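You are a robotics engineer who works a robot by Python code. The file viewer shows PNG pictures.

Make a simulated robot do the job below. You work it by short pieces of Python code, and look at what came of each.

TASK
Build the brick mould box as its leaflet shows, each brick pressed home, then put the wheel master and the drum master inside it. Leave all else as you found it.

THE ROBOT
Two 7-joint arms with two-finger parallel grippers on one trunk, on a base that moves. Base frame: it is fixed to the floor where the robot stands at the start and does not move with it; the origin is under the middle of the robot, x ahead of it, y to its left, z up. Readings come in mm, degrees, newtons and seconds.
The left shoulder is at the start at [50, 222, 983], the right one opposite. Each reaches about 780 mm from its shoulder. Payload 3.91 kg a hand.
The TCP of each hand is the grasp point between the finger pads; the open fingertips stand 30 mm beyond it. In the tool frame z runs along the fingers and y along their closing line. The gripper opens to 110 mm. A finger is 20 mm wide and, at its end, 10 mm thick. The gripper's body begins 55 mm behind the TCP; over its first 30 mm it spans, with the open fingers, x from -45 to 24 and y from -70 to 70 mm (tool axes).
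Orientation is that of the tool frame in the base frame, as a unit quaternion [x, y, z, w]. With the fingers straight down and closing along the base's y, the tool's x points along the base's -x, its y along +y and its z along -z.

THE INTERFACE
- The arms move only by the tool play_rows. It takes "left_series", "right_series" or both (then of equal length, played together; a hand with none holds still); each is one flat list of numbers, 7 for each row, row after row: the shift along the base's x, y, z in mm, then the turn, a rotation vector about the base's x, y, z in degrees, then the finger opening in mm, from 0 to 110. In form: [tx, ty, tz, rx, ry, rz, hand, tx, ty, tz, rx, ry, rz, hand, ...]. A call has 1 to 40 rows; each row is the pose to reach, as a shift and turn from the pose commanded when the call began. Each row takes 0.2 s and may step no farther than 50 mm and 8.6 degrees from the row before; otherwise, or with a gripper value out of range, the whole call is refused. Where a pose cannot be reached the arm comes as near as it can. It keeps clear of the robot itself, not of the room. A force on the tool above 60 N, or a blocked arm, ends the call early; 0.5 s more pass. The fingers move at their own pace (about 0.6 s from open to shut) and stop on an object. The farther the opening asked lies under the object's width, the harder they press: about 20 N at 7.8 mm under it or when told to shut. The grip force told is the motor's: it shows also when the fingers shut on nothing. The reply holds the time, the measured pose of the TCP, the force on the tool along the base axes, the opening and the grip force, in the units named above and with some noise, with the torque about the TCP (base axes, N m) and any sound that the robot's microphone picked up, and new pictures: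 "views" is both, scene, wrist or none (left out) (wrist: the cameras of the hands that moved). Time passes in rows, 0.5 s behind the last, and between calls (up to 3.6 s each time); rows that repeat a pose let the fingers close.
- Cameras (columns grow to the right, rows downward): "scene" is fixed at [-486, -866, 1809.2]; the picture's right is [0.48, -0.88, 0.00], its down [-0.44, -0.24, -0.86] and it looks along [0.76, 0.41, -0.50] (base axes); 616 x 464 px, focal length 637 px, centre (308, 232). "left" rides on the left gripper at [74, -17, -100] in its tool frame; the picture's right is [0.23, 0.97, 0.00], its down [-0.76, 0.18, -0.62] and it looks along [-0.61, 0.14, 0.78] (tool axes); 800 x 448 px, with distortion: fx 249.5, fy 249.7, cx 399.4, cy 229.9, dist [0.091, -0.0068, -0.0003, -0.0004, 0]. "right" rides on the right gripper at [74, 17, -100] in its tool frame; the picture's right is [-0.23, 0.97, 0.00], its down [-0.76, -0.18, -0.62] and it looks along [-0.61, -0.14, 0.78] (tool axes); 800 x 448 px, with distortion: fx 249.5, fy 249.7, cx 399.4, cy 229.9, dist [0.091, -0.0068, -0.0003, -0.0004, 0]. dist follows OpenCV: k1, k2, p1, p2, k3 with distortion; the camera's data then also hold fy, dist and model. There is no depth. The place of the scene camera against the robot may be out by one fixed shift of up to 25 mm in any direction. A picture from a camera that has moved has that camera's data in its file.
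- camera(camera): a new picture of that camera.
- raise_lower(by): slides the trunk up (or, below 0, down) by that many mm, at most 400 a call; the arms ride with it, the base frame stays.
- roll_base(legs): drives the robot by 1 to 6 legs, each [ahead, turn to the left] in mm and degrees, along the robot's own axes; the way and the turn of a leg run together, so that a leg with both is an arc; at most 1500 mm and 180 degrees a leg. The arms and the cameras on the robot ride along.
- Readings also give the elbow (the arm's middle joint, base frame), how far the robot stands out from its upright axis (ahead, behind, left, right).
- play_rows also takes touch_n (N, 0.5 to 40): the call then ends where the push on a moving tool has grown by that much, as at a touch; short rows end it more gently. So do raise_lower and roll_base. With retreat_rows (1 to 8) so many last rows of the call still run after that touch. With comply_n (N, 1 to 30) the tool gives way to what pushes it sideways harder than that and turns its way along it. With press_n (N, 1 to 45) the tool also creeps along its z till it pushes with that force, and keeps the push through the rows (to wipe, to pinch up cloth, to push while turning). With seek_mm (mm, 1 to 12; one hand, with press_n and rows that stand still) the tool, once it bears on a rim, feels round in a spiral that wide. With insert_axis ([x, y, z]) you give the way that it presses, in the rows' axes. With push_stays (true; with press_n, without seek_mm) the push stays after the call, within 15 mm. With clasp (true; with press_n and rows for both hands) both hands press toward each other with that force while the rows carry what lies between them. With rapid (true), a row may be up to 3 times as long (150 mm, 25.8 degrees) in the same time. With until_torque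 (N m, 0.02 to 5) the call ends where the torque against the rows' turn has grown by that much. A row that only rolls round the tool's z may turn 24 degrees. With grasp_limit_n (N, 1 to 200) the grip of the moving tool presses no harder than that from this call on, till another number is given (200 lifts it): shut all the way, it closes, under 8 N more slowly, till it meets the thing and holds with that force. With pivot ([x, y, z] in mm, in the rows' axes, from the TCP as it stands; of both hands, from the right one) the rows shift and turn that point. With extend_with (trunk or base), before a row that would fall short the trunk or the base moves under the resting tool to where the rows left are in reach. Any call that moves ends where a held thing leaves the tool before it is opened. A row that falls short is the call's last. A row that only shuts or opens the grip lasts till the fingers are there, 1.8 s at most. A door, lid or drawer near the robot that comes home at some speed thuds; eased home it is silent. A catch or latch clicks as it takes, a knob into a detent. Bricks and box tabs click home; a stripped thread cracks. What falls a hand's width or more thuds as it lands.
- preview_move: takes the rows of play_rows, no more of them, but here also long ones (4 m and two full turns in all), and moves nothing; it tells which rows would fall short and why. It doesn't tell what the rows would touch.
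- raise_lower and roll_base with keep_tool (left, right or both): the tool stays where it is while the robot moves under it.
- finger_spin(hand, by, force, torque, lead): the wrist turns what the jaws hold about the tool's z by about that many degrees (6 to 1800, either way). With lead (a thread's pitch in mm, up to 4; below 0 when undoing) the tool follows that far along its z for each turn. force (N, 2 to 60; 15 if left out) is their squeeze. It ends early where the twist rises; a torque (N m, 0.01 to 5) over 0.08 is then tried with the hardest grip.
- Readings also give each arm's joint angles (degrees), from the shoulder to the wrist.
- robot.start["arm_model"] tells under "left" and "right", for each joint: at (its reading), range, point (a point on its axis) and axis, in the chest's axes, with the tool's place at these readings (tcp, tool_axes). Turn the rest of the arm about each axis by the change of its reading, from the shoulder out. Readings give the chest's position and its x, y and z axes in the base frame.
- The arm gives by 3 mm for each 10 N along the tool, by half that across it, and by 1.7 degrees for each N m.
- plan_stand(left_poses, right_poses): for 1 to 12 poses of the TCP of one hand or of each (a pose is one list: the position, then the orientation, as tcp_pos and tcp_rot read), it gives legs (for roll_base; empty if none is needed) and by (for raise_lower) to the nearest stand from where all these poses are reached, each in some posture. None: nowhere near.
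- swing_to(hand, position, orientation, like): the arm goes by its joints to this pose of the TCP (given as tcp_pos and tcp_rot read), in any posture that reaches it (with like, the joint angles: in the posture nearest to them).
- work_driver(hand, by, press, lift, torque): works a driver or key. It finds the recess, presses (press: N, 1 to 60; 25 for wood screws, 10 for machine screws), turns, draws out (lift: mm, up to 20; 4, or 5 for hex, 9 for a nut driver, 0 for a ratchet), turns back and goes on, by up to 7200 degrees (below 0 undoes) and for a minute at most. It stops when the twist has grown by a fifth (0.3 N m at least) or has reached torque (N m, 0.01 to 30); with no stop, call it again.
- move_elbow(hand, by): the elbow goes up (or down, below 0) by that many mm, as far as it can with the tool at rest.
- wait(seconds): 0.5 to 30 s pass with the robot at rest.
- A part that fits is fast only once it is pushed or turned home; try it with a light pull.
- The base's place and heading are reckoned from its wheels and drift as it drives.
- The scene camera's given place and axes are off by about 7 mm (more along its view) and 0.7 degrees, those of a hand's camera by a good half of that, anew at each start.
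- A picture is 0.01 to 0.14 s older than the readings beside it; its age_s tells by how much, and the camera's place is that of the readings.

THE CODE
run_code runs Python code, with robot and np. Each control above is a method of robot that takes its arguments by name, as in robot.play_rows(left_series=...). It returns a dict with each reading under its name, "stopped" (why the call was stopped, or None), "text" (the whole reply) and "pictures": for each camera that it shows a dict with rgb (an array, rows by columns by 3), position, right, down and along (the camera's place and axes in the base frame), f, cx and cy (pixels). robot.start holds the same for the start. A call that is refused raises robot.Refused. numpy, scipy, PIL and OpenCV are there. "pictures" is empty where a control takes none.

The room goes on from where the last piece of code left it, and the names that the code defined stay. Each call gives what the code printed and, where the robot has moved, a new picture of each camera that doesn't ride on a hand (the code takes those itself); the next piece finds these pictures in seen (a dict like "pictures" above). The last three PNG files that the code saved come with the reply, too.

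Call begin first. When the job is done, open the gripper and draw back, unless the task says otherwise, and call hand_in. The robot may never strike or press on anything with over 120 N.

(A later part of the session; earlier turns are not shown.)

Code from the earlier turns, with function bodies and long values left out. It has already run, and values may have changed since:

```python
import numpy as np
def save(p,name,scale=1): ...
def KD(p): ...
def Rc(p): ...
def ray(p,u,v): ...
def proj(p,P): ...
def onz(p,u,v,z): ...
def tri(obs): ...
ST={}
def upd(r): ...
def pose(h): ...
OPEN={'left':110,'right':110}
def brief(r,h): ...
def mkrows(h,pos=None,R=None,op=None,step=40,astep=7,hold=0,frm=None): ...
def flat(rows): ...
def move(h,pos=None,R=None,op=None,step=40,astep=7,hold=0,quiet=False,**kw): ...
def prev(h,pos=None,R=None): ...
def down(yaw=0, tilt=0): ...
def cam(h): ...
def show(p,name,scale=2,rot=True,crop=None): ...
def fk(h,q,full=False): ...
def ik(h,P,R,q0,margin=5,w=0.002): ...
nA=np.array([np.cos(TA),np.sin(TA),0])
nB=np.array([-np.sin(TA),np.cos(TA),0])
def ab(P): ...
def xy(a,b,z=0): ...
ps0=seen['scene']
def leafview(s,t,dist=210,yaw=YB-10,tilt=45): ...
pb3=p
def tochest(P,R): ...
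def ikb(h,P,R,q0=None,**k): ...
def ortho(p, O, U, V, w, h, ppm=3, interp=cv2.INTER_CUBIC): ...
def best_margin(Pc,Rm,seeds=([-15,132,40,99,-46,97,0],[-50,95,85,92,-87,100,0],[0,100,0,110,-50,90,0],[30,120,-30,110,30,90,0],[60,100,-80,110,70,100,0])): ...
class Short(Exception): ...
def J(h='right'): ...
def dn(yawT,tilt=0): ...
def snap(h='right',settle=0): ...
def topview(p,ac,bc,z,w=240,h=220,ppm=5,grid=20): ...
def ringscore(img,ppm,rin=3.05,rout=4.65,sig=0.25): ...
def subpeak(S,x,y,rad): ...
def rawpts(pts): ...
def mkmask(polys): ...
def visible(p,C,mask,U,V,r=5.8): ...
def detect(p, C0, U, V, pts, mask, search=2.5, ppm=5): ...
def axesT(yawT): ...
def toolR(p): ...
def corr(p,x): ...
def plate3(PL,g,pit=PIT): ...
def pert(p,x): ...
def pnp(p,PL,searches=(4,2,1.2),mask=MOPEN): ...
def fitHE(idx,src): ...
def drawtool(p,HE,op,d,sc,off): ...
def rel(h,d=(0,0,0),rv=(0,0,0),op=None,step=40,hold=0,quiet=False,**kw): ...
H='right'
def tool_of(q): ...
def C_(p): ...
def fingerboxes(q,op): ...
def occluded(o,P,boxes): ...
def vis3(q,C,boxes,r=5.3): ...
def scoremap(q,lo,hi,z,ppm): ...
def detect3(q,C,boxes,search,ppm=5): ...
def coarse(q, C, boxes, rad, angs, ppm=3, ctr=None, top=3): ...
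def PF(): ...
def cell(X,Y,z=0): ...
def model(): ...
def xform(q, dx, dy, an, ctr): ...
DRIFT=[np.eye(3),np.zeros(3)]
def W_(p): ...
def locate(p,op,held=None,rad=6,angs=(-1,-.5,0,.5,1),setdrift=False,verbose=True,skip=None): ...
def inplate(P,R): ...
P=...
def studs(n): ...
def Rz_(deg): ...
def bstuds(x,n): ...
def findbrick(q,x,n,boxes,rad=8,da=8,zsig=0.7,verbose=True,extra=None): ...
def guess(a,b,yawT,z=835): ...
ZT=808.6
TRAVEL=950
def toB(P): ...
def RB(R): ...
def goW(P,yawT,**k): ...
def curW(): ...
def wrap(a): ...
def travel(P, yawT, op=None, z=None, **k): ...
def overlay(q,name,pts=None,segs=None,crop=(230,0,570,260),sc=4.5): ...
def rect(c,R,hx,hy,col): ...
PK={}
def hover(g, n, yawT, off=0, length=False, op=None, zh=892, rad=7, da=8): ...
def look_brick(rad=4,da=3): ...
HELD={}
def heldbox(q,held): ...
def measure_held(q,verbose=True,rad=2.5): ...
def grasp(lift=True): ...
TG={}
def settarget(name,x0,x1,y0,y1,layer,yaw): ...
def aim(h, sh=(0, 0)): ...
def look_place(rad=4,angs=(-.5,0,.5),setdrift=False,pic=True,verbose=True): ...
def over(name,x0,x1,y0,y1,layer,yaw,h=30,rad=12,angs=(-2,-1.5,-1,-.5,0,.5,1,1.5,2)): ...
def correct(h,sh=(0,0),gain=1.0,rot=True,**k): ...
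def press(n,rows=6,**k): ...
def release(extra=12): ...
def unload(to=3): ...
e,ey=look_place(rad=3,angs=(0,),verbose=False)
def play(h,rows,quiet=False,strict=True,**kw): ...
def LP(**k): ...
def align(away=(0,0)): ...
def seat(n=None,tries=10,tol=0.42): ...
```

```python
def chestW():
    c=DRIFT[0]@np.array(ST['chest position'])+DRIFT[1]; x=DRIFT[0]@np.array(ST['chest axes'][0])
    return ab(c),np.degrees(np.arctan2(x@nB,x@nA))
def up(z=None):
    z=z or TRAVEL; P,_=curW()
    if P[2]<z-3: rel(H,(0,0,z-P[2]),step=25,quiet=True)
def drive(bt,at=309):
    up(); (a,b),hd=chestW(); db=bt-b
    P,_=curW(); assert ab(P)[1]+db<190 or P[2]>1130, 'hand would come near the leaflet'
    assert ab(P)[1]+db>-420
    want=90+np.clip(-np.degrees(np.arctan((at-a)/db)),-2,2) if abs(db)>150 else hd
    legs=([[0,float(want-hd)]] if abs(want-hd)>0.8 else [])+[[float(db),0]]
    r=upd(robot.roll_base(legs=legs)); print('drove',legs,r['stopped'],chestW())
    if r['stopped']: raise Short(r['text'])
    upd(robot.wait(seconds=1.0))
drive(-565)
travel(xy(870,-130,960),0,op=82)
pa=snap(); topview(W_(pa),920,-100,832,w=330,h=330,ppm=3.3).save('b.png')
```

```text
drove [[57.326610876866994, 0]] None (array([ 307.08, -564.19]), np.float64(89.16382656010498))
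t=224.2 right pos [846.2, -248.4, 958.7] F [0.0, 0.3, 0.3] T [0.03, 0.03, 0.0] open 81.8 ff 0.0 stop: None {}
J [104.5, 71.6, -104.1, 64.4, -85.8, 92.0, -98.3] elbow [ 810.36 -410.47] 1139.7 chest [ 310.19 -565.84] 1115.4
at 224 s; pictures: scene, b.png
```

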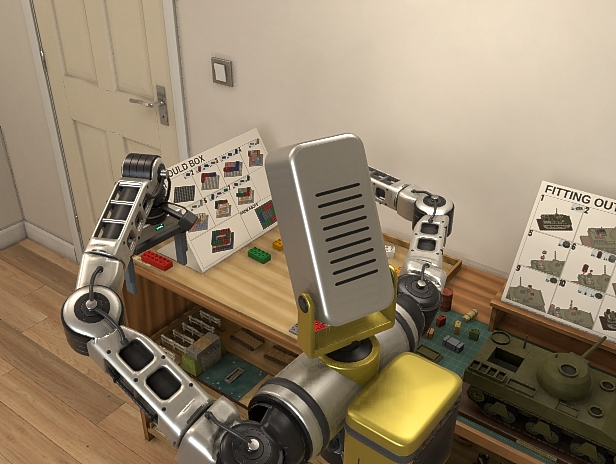

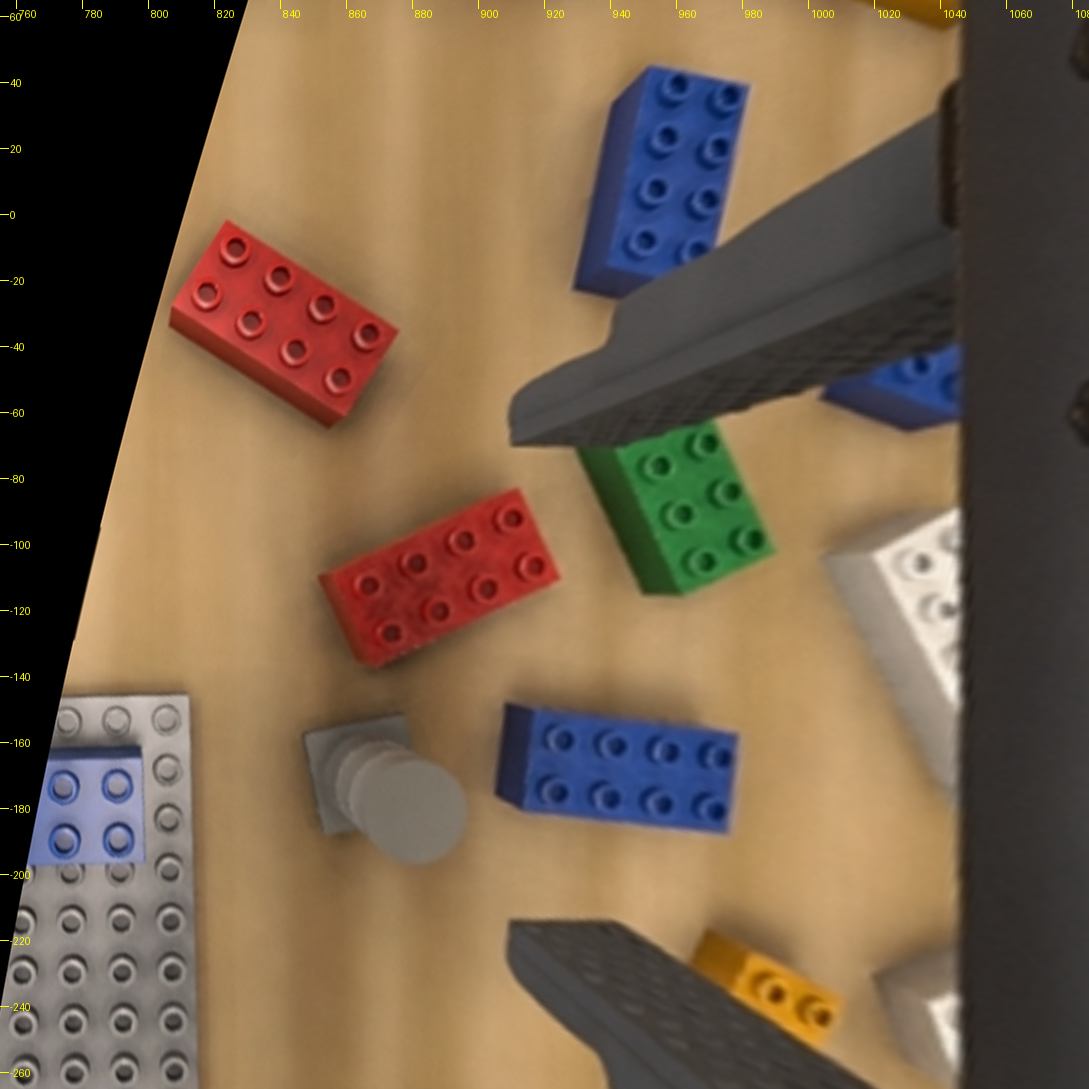

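```python
hover(guess(891,-109.5,24.5),4,-65.5,length=True,op=78,zh=900)
```

```text
t=227.8 right pos [871.3, -231.4, 899.4] F [-0.3, -0.5, 1.3] T [0.0, 0.02, 0.01] open 77.8 ff 0.0 stop: None {}
J [96.7, 65.4, -107.8, 51.4, -80.7, 82.7, -40.5] elbow [ 797.34 -379.05] 1123.5 chest [ 311.19 -566.51] 1112.5
brick [ 892.23 -109.96] z 832.45 yawT 25.24 coarse [(1.25, -0.75, 1.0, 4.0), (1.25, 6.5, 1.0, 1.35)] n 8 med 0.05 max 0.13
to grasp [ -0.17   1.8  -53.59] [0.06 0.09 0.54]
at 228 s; pictures: scene, h.png
```

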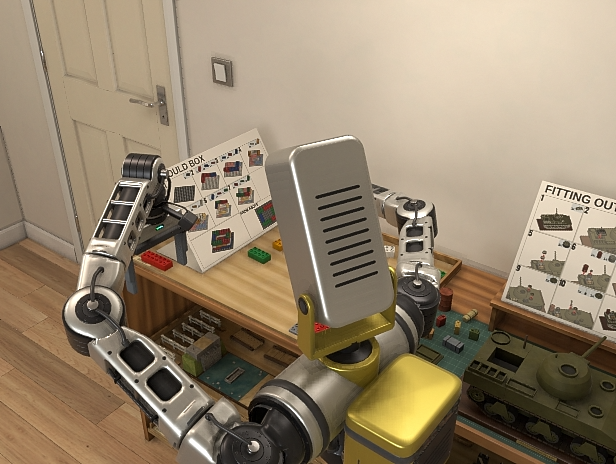

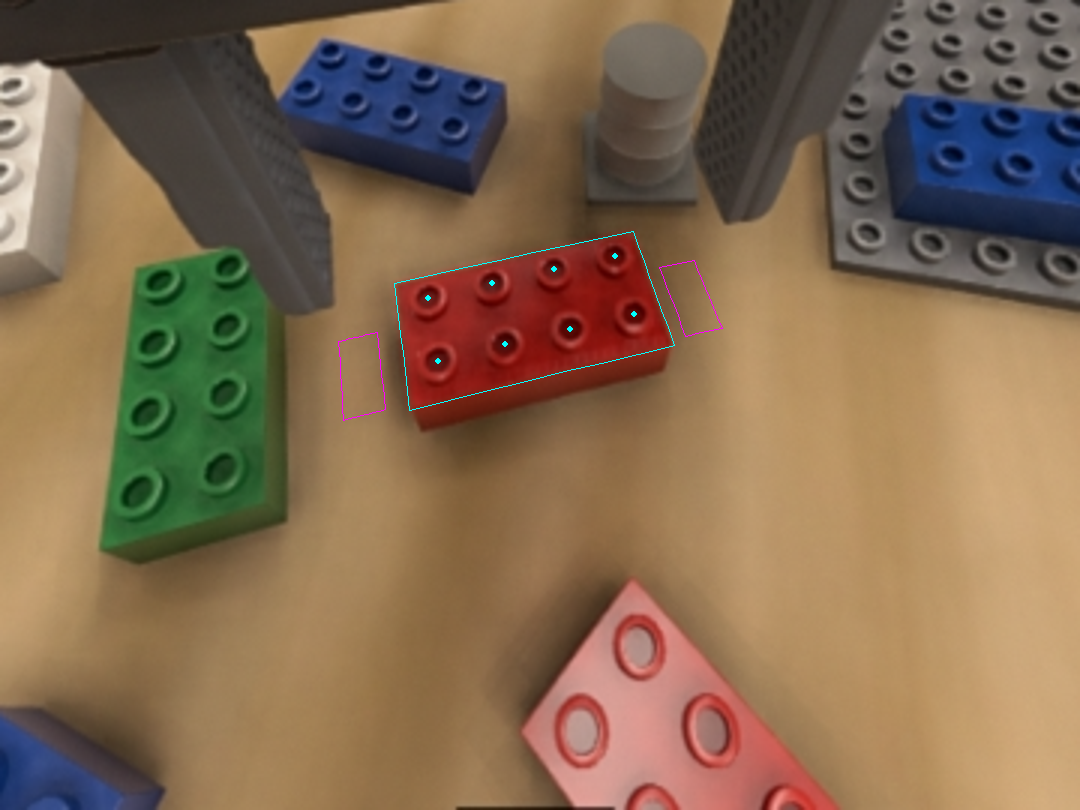

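```python
PK['dz']=13.6
grasp()
over('r4b',1,5,1,3,1,-90); align((0,-1))
```

```text
brick [ 891.63 -109.45] z 832.54 yawT 25.25 coarse [(-0.5, 0.5, 0.0, 3.89), (-3.0, -3.0, -2.0, -9.0)] n 8 med 0.08 max 0.16
to grasp [  0.77   0.23 -11.85] [0.13 0.05 0.15]
t=230.6 right pos [870.3, -231.4, 847.3] F [-0.2, 0.2, -0.7] T [0.0, -0.01, 0.01] open 77.8 ff 0.0 stop: None {}
t=231.7 right pos [870.4, -231.4, 847.3] F [0.2, -0.9, 0.2] T [0.01, 0.01, -0.02] open 62.9 ff 19.6 stop: None {}
t=233.1 right pos [869.1, -230.7, 892.0] F [0.2, 1.3, -0.6] T [-0.04, 0.02, 0.01] open 62.9 ff 18.9 stop: None {}
brick [ 891.27 -110.2 ] z 877.01 yawT 25.27 coarse [(0.0, 1.0, 0.0, 4.09), (-2.5, -2.5, -2.0, -9.0)] n 8 med 0.05 max 0.20
held in tool [ 0.13  0.1  14.83] yaw 90.15
t=237.0 right pos [634.4, -367.4, 882.5] F [-1.1, -0.1, 0.1] T [0.01, 0.02, -0.03] open 62.9 ff 19.7 stop: None {}
J [96.9, 93.3, -106.4, 129.7, -96.0, 83.0, 34.5] elbow [ 831.92 -520.76] 1108.5 chest [ 311.65 -566.95] 1115.6
plate: coarse [(0.33, 0.0, 0.0, 4.72), (-12.0, 3.67, -2.0, 1.68)] n 53 med 0.05 bad 3
drift [-3.23  0.51 -0.55] -0.27
  brick vs seat [ 2.15  1.68 28.36] yaw 0.24 tilt [-0.15  0.33] held [ 0.36  0.12 14.6 ]
  brick vs seat [-1.04 -3.15 11.72] yaw -0.46 tilt [ 0.09 -0.01] held [ 0.29  0.1  14.72]
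  brick vs seat [-0.64 -0.29  8.61] yaw 0.06 tilt [ 0.1  -0.01] held [ 0.27  0.1  14.74]
at 239 s; pictures: scene, h.png, p.png
```

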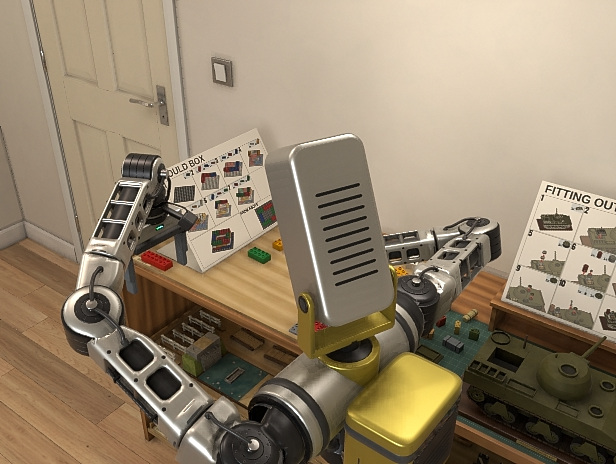

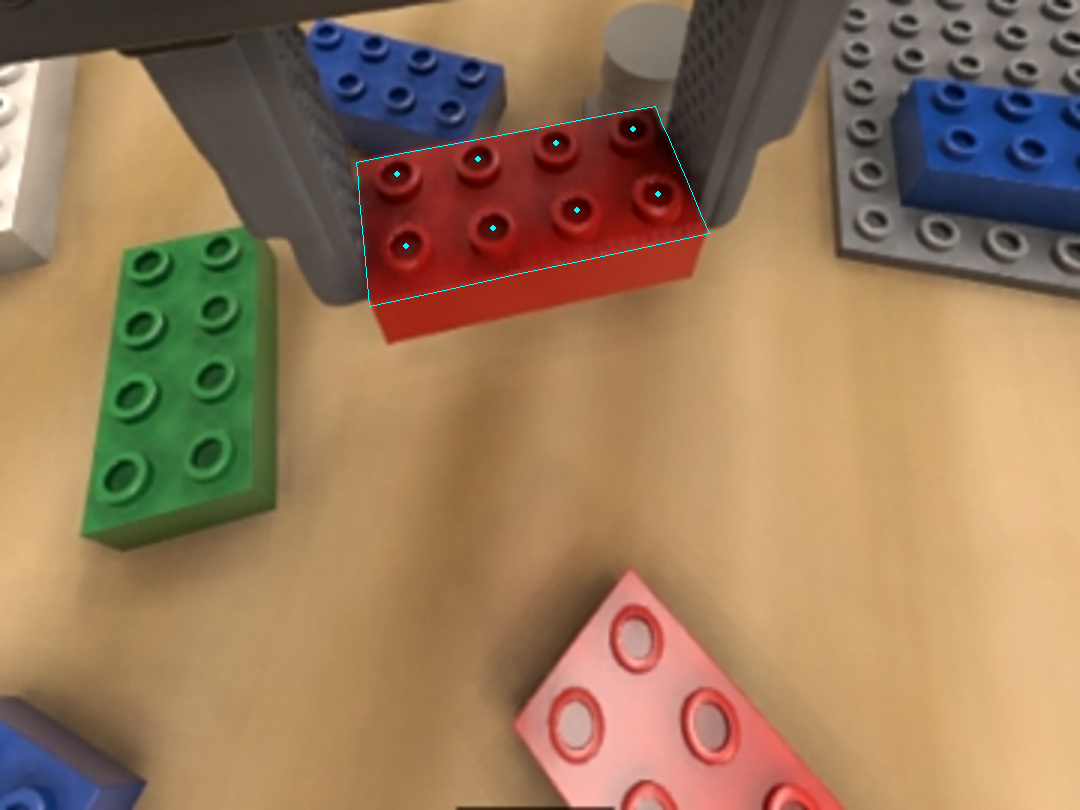

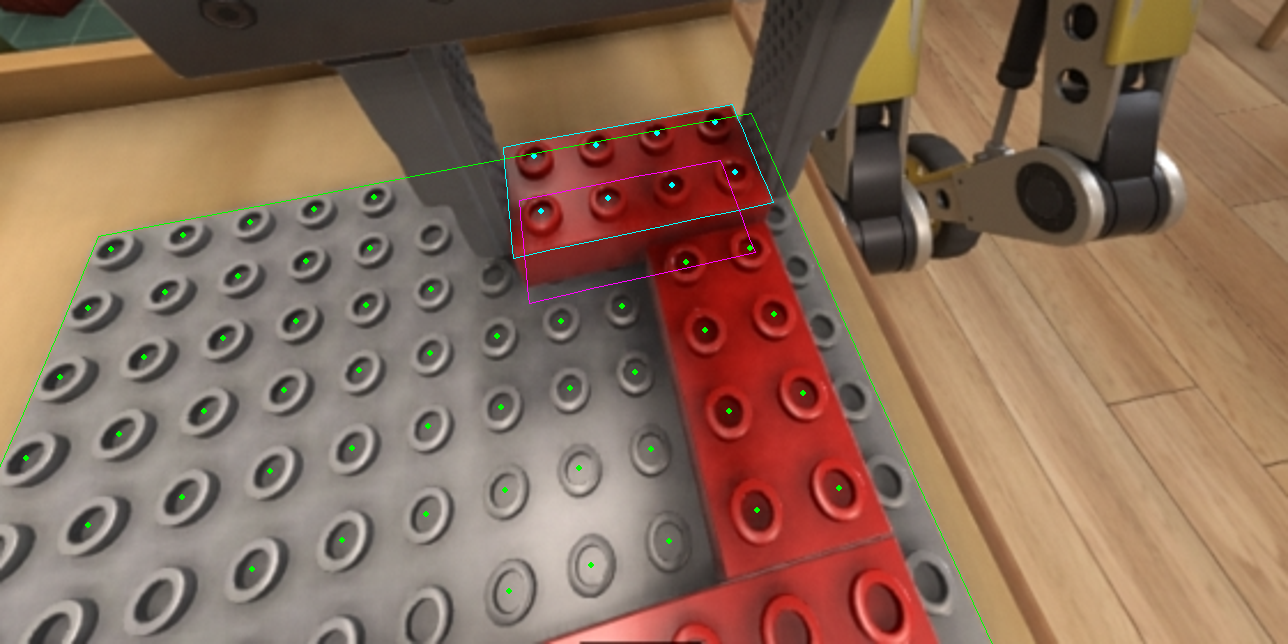

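```python
if seat():
    release()
    hover(guess(948,-170,-6),4,-6,op=48,zh=905)
```

```text
brick vs seat [-0.1  -0.06  3.57] yaw -0.04 tilt [ 0.11 -0.03] held [ 0.24  0.1  14.79]
  brick vs seat [-0.14 -0.09  3.14] yaw -0.09 tilt [ 0.17 -0.11] held [ 0.21  0.1  14.84]
t=243.7 right pos [630.5, -368.9, 849.2] F [2.2, -3.1, 29.4] T [-0.12, 0.09, 0.0] open 63.3 ff 20.0 stop: None {'heard': 'click'}
  >> ['heard: click']
  brick vs seat [-0.11  0.06  0.1 ] yaw 0.04 tilt [0.18 0.12] held [-0.3  0.2 10.7]
force at release [1.3, 1.4, 1.9]
plate: coarse [(-1.67, -0.67, 0.0, 4.65), (5.67, 1.0, -0.5, 1.4)] n 61 med 0.06 bad 1
drift [-1.58  1.19  0.6 ] -0.2
PLACED ('r4b', 1, 5, 1, 3, 1) off seat [-0.09  0.21  0.29]
t=253.7 right pos [916.4, -297.5, 904.9] F [-0.3, -0.5, -0.8] T [0.01, -0.01, 0.0] open 48.1 ff 0.1 stop: None {}
J [86.6, 75.0, -91.2, 52.5, -88.2, 86.0, -107.4] elbow [ 813.69 -425.15] 1113.7 chest [ 310.41 -566.71] 1121.4
brick [ 949.48 -168.27] z 833.05 yawT -6.29 coarse [(2.0, 1.5, 0.0, 3.51), (-5.25, 2.5, 0.0, 1.28)] n 8 med 0.06 max 0.15
to grasp [  1.97   0.57 -58.01] [ 0.16  0.19 -0.43]
at 254 s; pictures: scene, p.png, d.png, h.png
```

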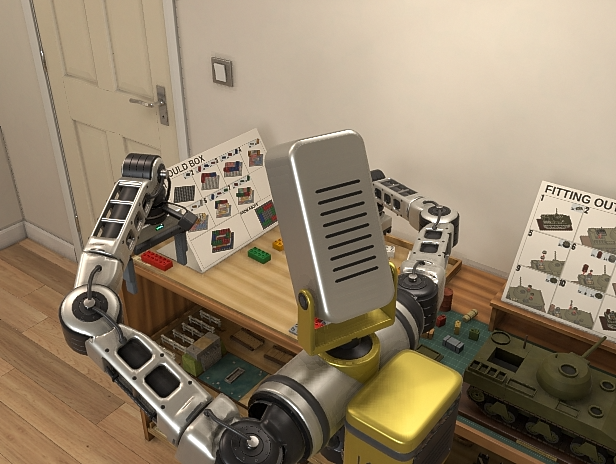

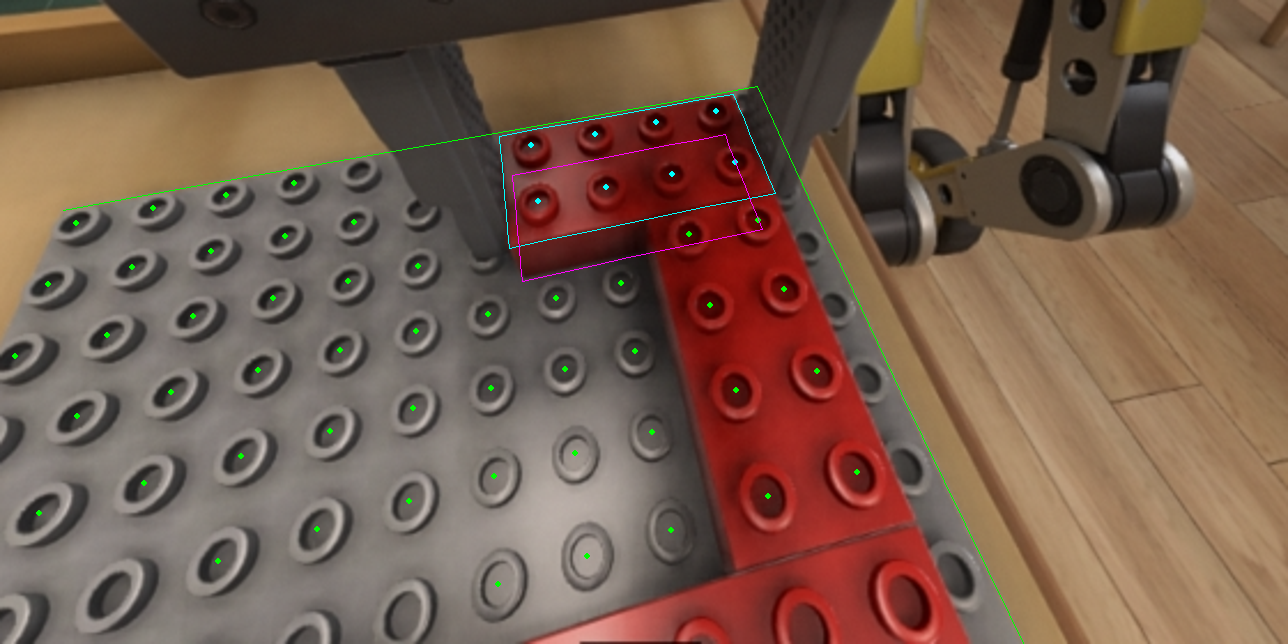

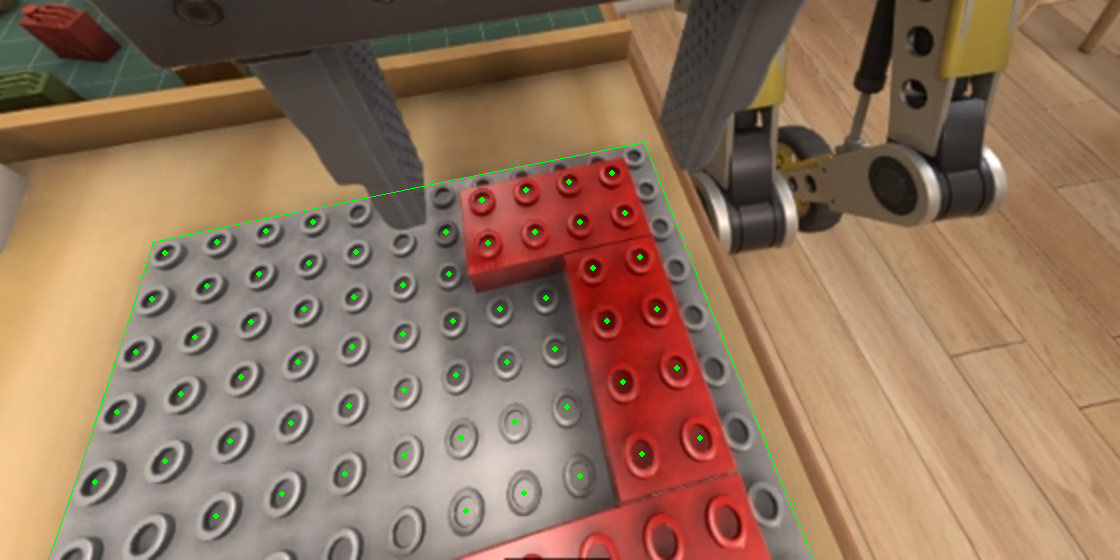

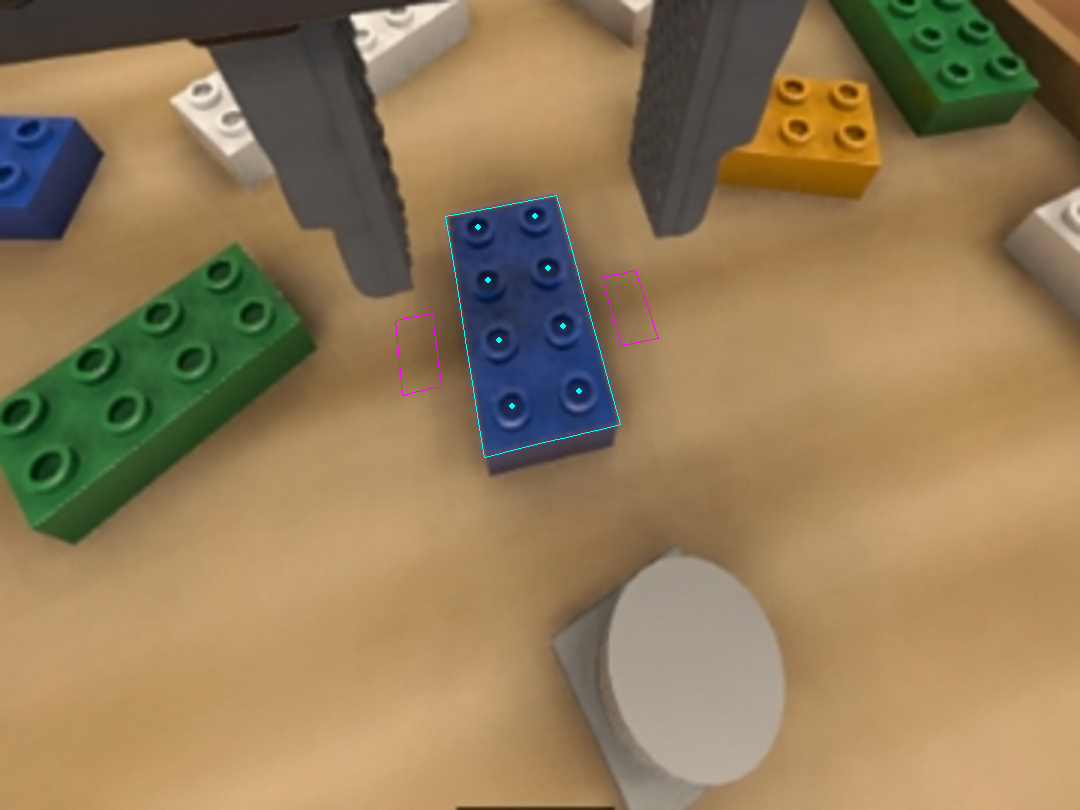

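```python
PK['dz']=13.2
grasp()
over('b4b',9,11,3,7,1,-90); align((0,-1))
if seat(): release()
```

```text
brick [ 949.95 -169.52] z 833.06 yawT -6.33 coarse [(0.75, -1.5, 0.0, 3.71), (-3.0, -3.0, -2.0, -9.0)] n 8 med 0.04 max 0.09
to grasp [ -0.55   0.68 -13.51] [-0.22 -0.2   0.02]
t=256.0 right pos [918.0, -297.5, 846.4] F [-0.2, -0.6, 0.0] T [0.02, 0.0, -0.02] open 48.1 ff 0.1 stop: None {}
t=257.4 right pos [918.0, -296.6, 846.8] F [0.0, 0.0, 0.1] T [-0.04, -0.01, -0.01] open 30.7 ff 19.0 stop: None {}
t=258.8 right pos [919.6, -296.5, 891.7] F [-0.2, 0.1, 0.3] T [-0.01, 0.01, 0.0] open 30.7 ff 19.1 stop: None {}
brick [ 949.39 -167.72] z 879.96 yawT -6.66 coarse [(0.5, 0.0, 0.0, 3.57), (-2.5, -2.5, -2.0, -9.0)] n 8 med 0.06 max 0.13
held in tool [ 0.14  0.26 12.28] yaw -0.22
t=263.7 right pos [747.1, -332.9, 879.0] F [-0.1, -0.4, 0.5] T [-0.04, -0.01, -0.02] open 30.7 ff 19.8 stop: None {}
J [79.0, 91.0, -88.8, 104.6, -92.0, 80.7, 11.1] elbow [ 831.43 -507.7 ] 1117.7 chest [ 310.5 -566.6] 1121.4
plate: coarse [(0.67, -1.0, 0.0, 4.83), (-12.0, 1.33, 2.0, 2.01)] n 62 med 0.08 bad 0
drift [-1.77  2.07  1.05] -0.06
  brick vs seat [ 0.01  1.67 28.07] yaw 0.34 tilt [-0.14  0.26] held [-0.06  0.1  12.74]
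  brick vs seat [ 0.32 -3.49 11.71] yaw -0.21 tilt [ 0.05 -0.16] held [-0.2   0.08 12.95]
  brick vs seat [-0.47 -0.4   8.5 ] yaw -0.20 tilt [ 0.03 -0.15] held [-0.15  0.09 12.89]
  brick vs seat [-0.01 -0.83  4.11] yaw -0.20 tilt [ 0.06 -0.12] held [-0.25  0.07 13.05]
  brick vs seat [-0.84  0.46  4.22] yaw -0.24 tilt [ 0.05 -0.16] held [-0.22  0.07 12.99]
  brick vs seat [ 0.99 -0.76  4.24] yaw 0.26 tilt [ 0.03 -0.13] held [-0.23  0.08 13.02]
  brick vs seat [-0.1   0.09  3.49] yaw -0.06 tilt [ 0.12 -0.23] held [-0.23  0.1  13.01]
  brick vs seat [-0.09  0.06  3.11] yaw -0.06 tilt [ 0.14 -0.21] held [-0.26  0.09 13.06]
t=279.0 right pos [745.4, -332.3, 849.8] F [3.6, -4.8, 30.7] T [-0.18, 0.03, 0.04] open 30.7 ff 19.7 stop: None {'heard': 'click'}
  >> ['heard: click']
  brick vs seat [-0.03  0.17  0.02] yaw -0.12 tilt [ 0.43 -0.36] held [-0.38  0.17 11.4 ]
force at release [-0.8, 0.5, 2.1]
plate: coarse [(-2.33, 1.33, 0.0, 4.04), (4.67, 4.0, 0.0, 1.54)] n 81 med 0.07 bad 0
drift [-0.06  0.32  0.02] -0.05
PLACED ('b4b', 9, 11, 3, 7, 1) off seat [0.06 0.12 0.13]
at 285 s; pictures: scene, h.png, p.png, d.png
```

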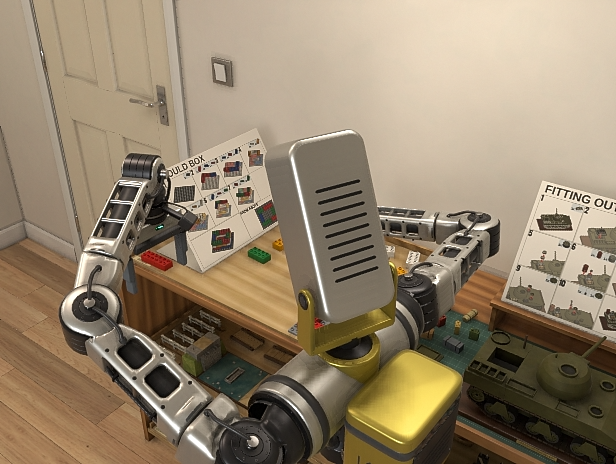

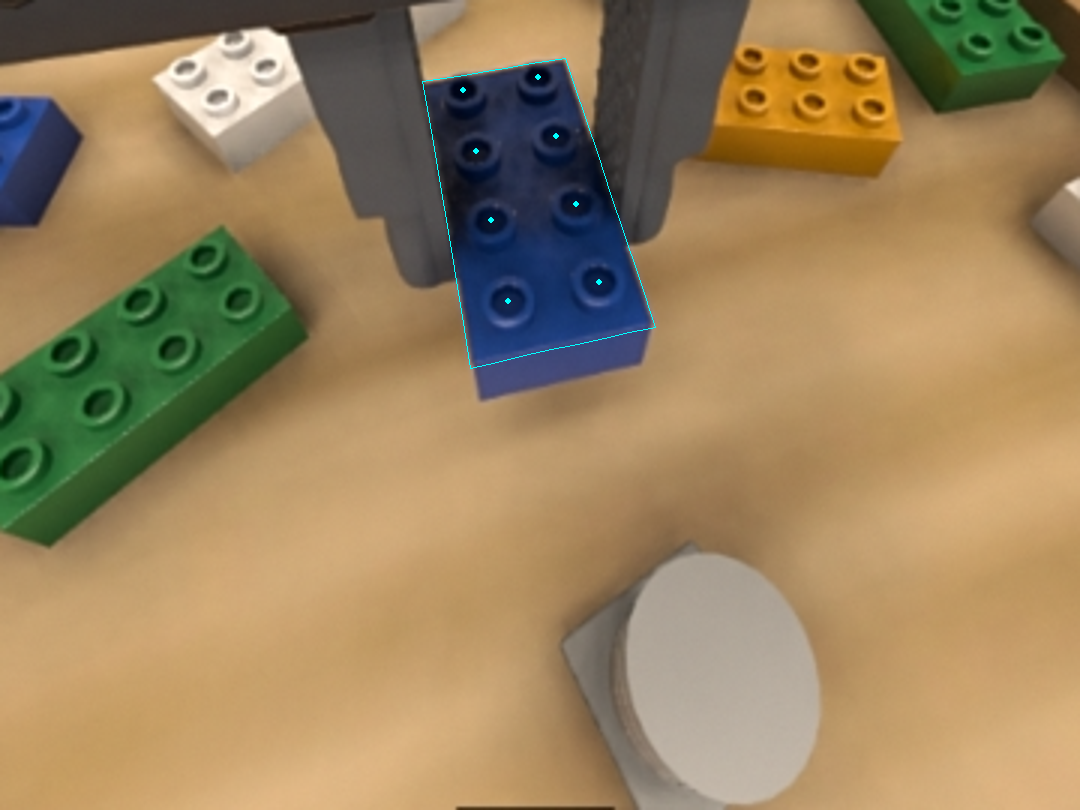

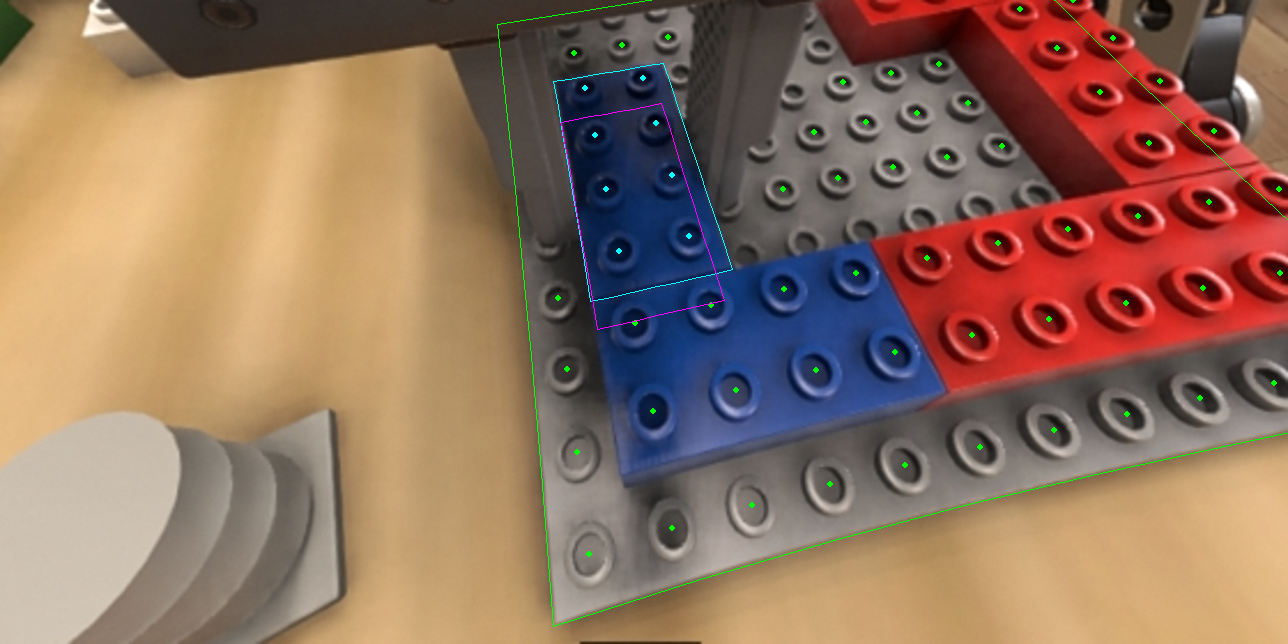

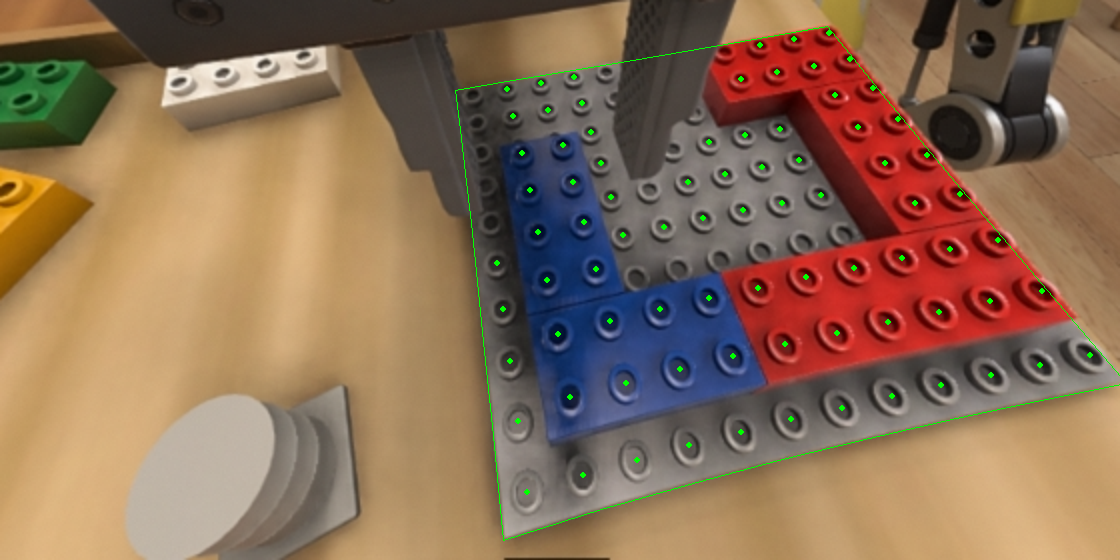

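```python
travel(xy(930,-330,1000),0,op=110)
drive(-230)
pa=snap(); qa=W_(pa); show(pa,'a.png'); topview(qa,1000,0,832,w=330,h=440,ppm=2.8).save('b.png'); J()
```

```text
t=289.4 right pos [877.1, -452.8, 999.4] F [0.3, -0.4, -0.2] T [0.0, -0.02, 0.01] open 110.0 ff 0.0 stop: None {}
J [84.2, 107.2, -72.9, 89.1, -88.6, 101.6, -108.1] elbow [ 823.74 -588.81] 1130.4 chest [ 310.58 -566.49] 1117.4
drove [[0, 0.8078809783912106], [335.7799699667745, 0]] None (array([ 309.06, -235.58]), np.float64(89.86369264493771))
J [84.2, 107.3, -72.9, 89.2, -88.6, 101.6, -108.1] elbow [ 819.64 -255.95] 1131.6 chest [ 309.26 -235.47] 1117.5
at 293 s; pictures: scene, a.png, b.png
```

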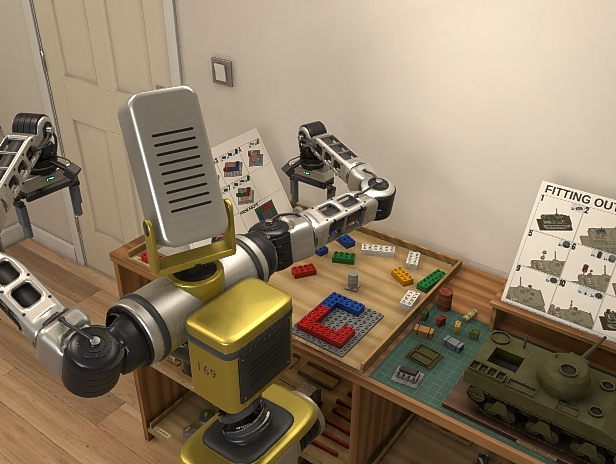

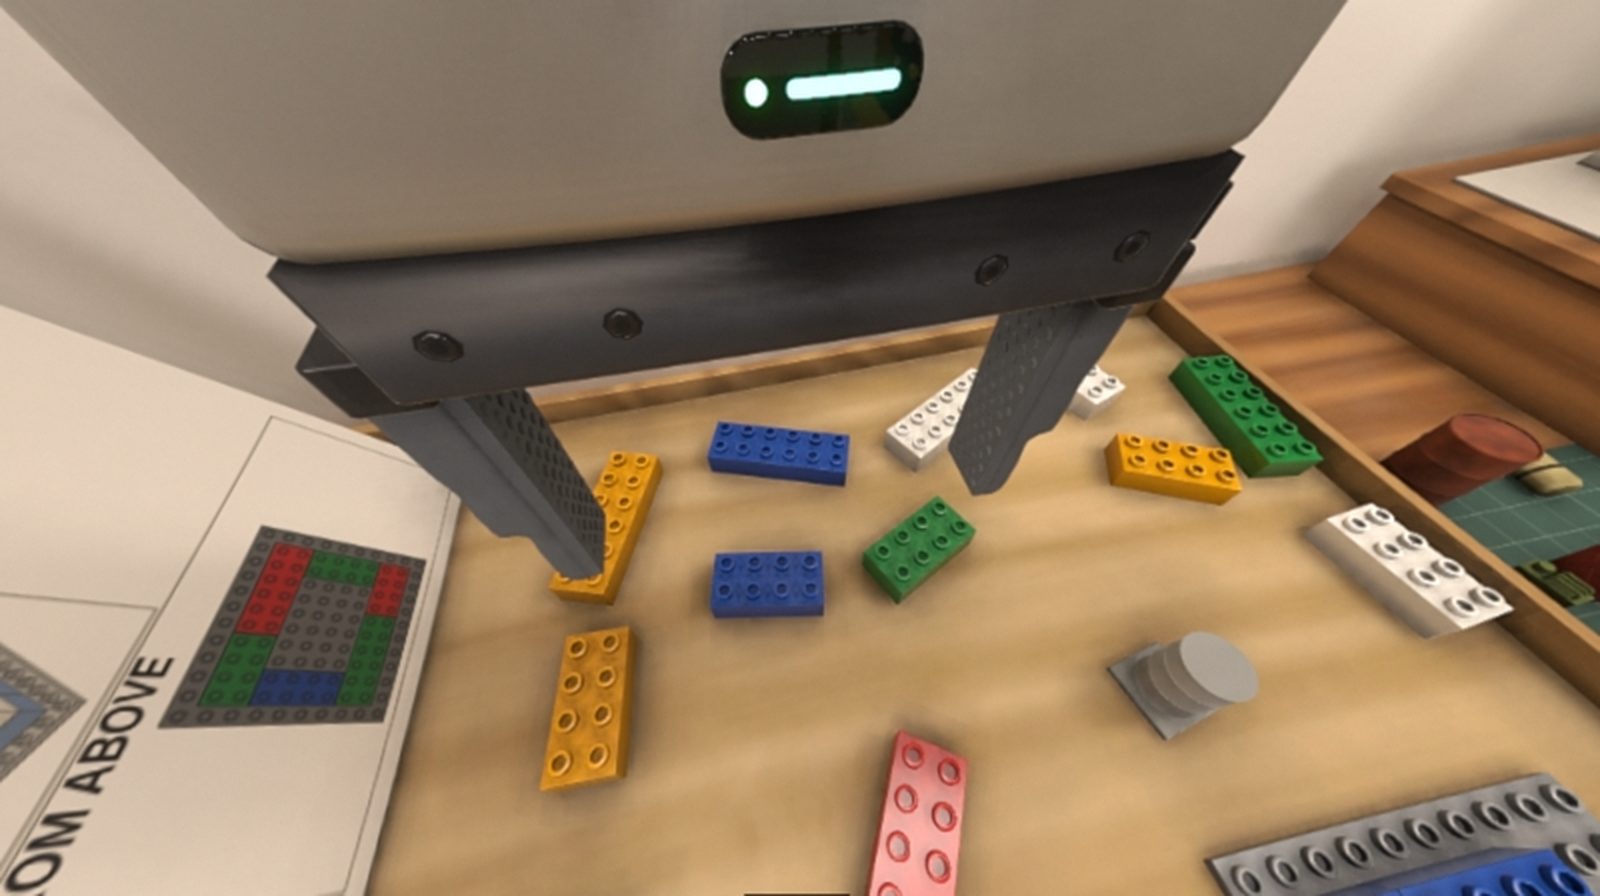

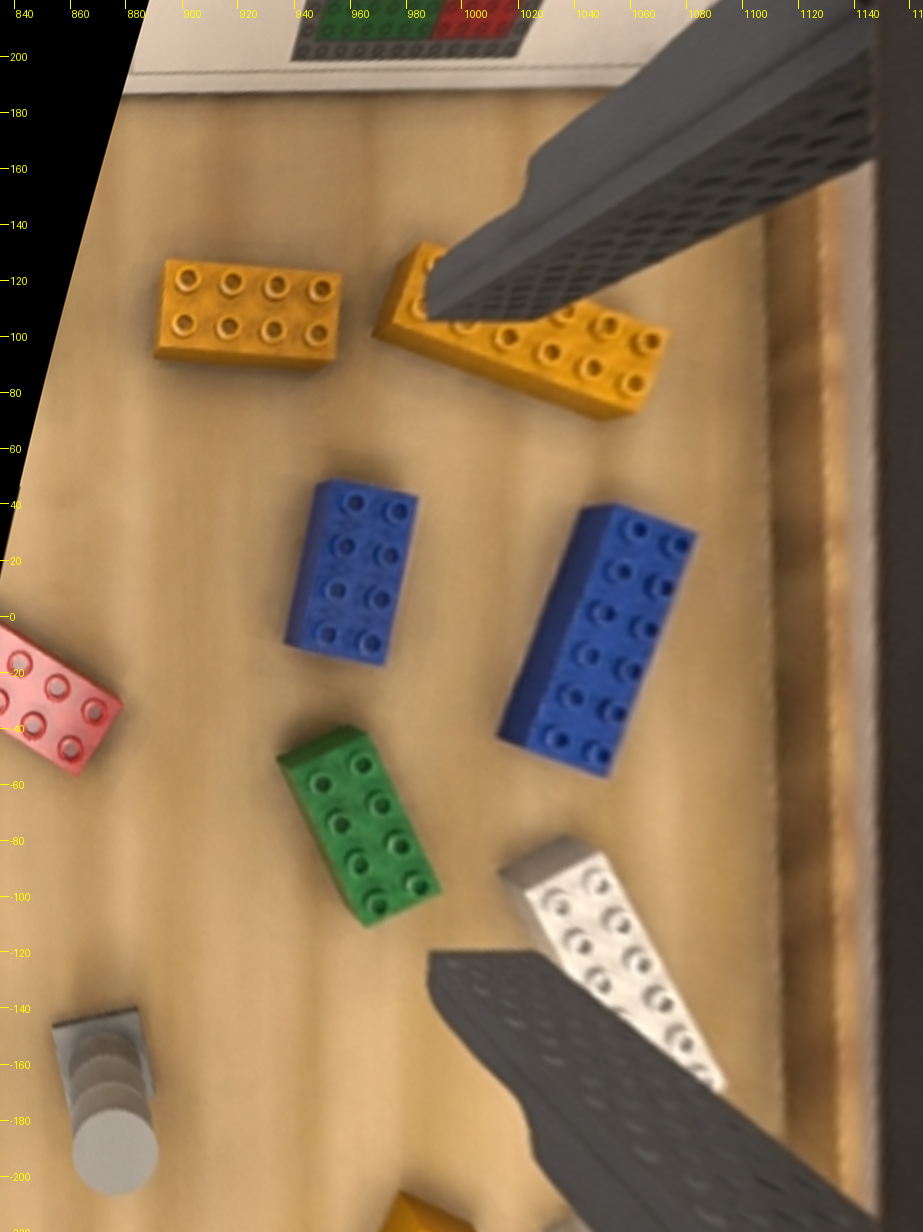

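```python
def rp(x,y): return 799.5-x/2,447.5-y/2
for (x,y) in [(1200,284),(1290,268)]:
    print('table back edge',ab(onz(qa,*rp(x,y),803)))
for (x,y) in [(700,378),(900,335)]:
    print('rim top outer',ab(onz(qa,*rp(x,y),828)))
print('rim inner foot',ab(onz(qa,*rp(700,398),ZT)),ab(onz(qa,*rp(900,360),ZT)))
print('riser',tri([(qa,*rp(1395,175)),(W_(pb3),*rp(178,258))])[0])
print(ab(onz(ps0,1450/3,817/3,803)),ab(onz(ps0,1385/3,790/3,828)))
P=xy(1056,-9.5,846); print(ikb('right',toB(P),RB(dn(-110.5)),q0=[80,90,-90,50,-90,85,0]))
```

```text
table back edge [1174.4  -433.23]
table back edge [1174.69 -521.01]
rim top outer [1134.54   38.07]
rim top outer [1147.38 -129.2 ]
rim inner foot [1132.08   41.48] [1137.95 -129.09]
Traceback (most recent call last):
  File "code57", line 8, in <module>
    print('riser',tri([(qa,*rp(1395,175)),(W_(pb3),*rp(178,258))])[0])
                                           ~~^^^^^
  File "code33", line 81, in W_
    q=C_(p); Rn=DRIFT[0]@Rc(q); q['position']=DRIFT[0]@q['position']+DRIFT[1]; q['right'],q['down'],q['along']=Rn.T; return q
  File "code33", line 8, in C_
    q=dict(p); Rt=toolR(p); Pt=(p['position']-Rt@TCT0+p['tcp'])/2
                                                      ~^^^^^^^
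KeyError: 'tcp'
at 293 s; pictures: none, as the robot has not moved
```

```python
hover(guess(1056,-9.5,69.5),6,-110.5,op=50,zh=895)
```

```text
t=298.5 right pos [1044.8, -152.6, 893.4] F [0.2, 0.3, -0.6] T [-0.02, -0.03, -0.02] open 49.5 ff 0.1 stop: None {}
J [67.9, 94.2, -79.5, 46.9, -80.9, 82.5, -27.4] elbow [ 830.16 -186.56] 1114.5 chest [ 308.2  -235.11] 1113.1
brick [1056.61   -8.81] z 831.99 yawT 69.37 coarse [(0.75, 0.75, 0.0, 4.04), (-3.5, -7.0, -1.0, 1.55)] n 12 med 0.04 max 0.25
to grasp [  0.54   0.07 -47.86] [-0.1   0.26 -0.19]
at 299 s; pictures: scene, h.png
```

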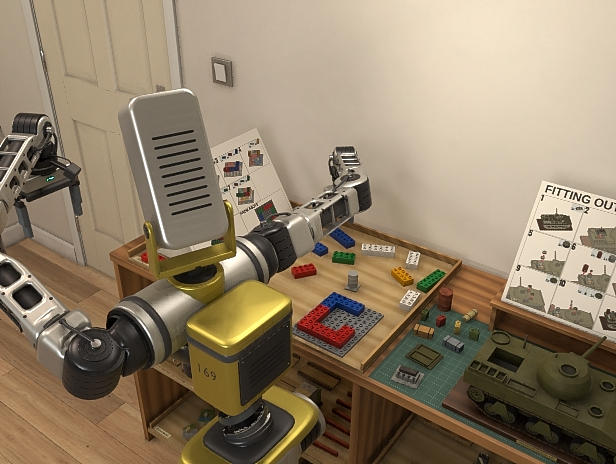

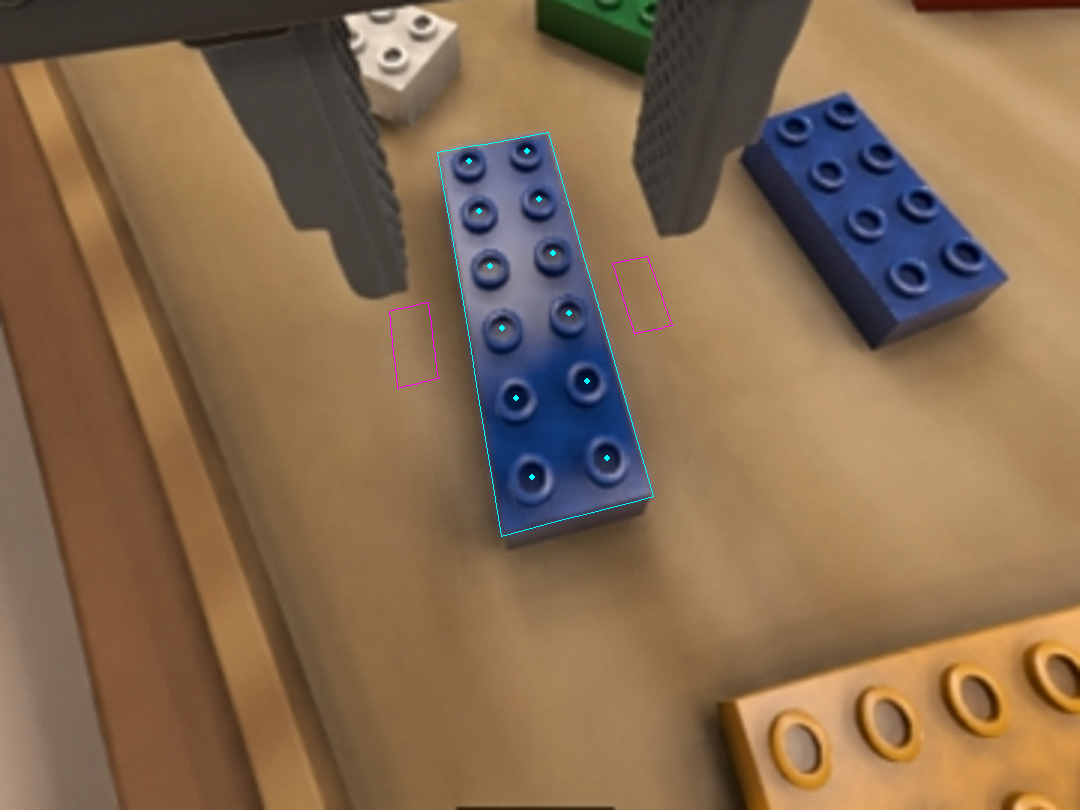

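```python
grasp()
travel(xy(800,80,950),0)
drive(-590)
over('b6',5,11,1,3,1,0,h=34); align((1,-1))
```

```text
brick [1056.88   -8.73] z 832.33 yawT 69.37 coarse [(0.25, 0.0, 0.0, 4.38), (-3.0, -3.0, -2.0, -9.0)] n 12 med 0.06 max 0.28
to grasp [ -0.64  -0.34 -13.22] [ 0.12 -0.39  0.35]
t=300.5 right pos [1045.1, -154.2, 846.2] F [-0.6, 0.6, -0.2] T [0.04, 0.0, 0.02] open 49.5 ff 0.0 stop: None {}
t=301.6 right pos [1045.0, -154.2, 846.0] F [0.5, 0.0, -0.1] T [-0.02, 0.0, -0.01] open 30.7 ff 18.8 stop: None {}
t=303.0 right pos [1044.4, -153.6, 890.4] F [0.6, 0.5, -0.9] T [0.03, 0.02, 0.0] open 30.7 ff 19.4 stop: None {}
brick [1056.29   -9.4 ] z 877.99 yawT -110.51 coarse [(0.0, -0.25, 0.0, 4.25), (-2.5, -2.5, -2.0, -9.0)] n 12 med 0.07 max 0.32
held in tool [ 0.03  0.07 12.91] yaw -0.18
t=308.4 right pos [802.7, -32.3, 951.0] F [0.5, 1.0, -0.3] T [0.01, 0.0, -0.02] open 30.7 ff 19.3 stop: None {}
J [70.6, 98.6, -66.9, 107.7, -86.0, 92.8, -80.4] elbow [ 826.33 -208.59] 1122.6 chest [ 310.23 -235.94] 1108.4
drove [[-354.77000340016525, 0]] None (array([ 308.36, -590.76]), np.float64(89.68461564864863))
t=314.5 right pos [707.9, -378.6, 885.3] F [-0.4, 0.0, 0.8] T [-0.02, 0.01, 0.01] open 30.7 ff 20.0 stop: None {}
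J [63.2, 96.1, -71.9, 115.5, -91.3, 80.9, -72.0] elbow [ 830.09 -556.54] 1122.3 chest [ 308.47 -592.93] 1109.2
plate: coarse [(1.0, -3.33, -0.5, 4.28), (3.0, 12.0, 0.0, 2.93)] n 40 med 0.09 bad 0
drift [-0.88  3.94 -0.46] 0.21
  brick vs seat [-1.06  1.75 33.5 ] yaw 0.25 tilt [ 0.13 -0.07] held [ 0.27  0.24 12.58]
  brick vs seat [ 3.68 -3.42 12.09] yaw -0.01 tilt [-0.11  0.24] held [ 0.14  0.2  12.82]
  brick vs seat [ 0.06 -0.87  8.07] yaw -0.05 tilt [-0.11  0.2 ] held [ 0.14  0.2  12.81]
at 317 s; pictures: scene, h.png, p.png
```

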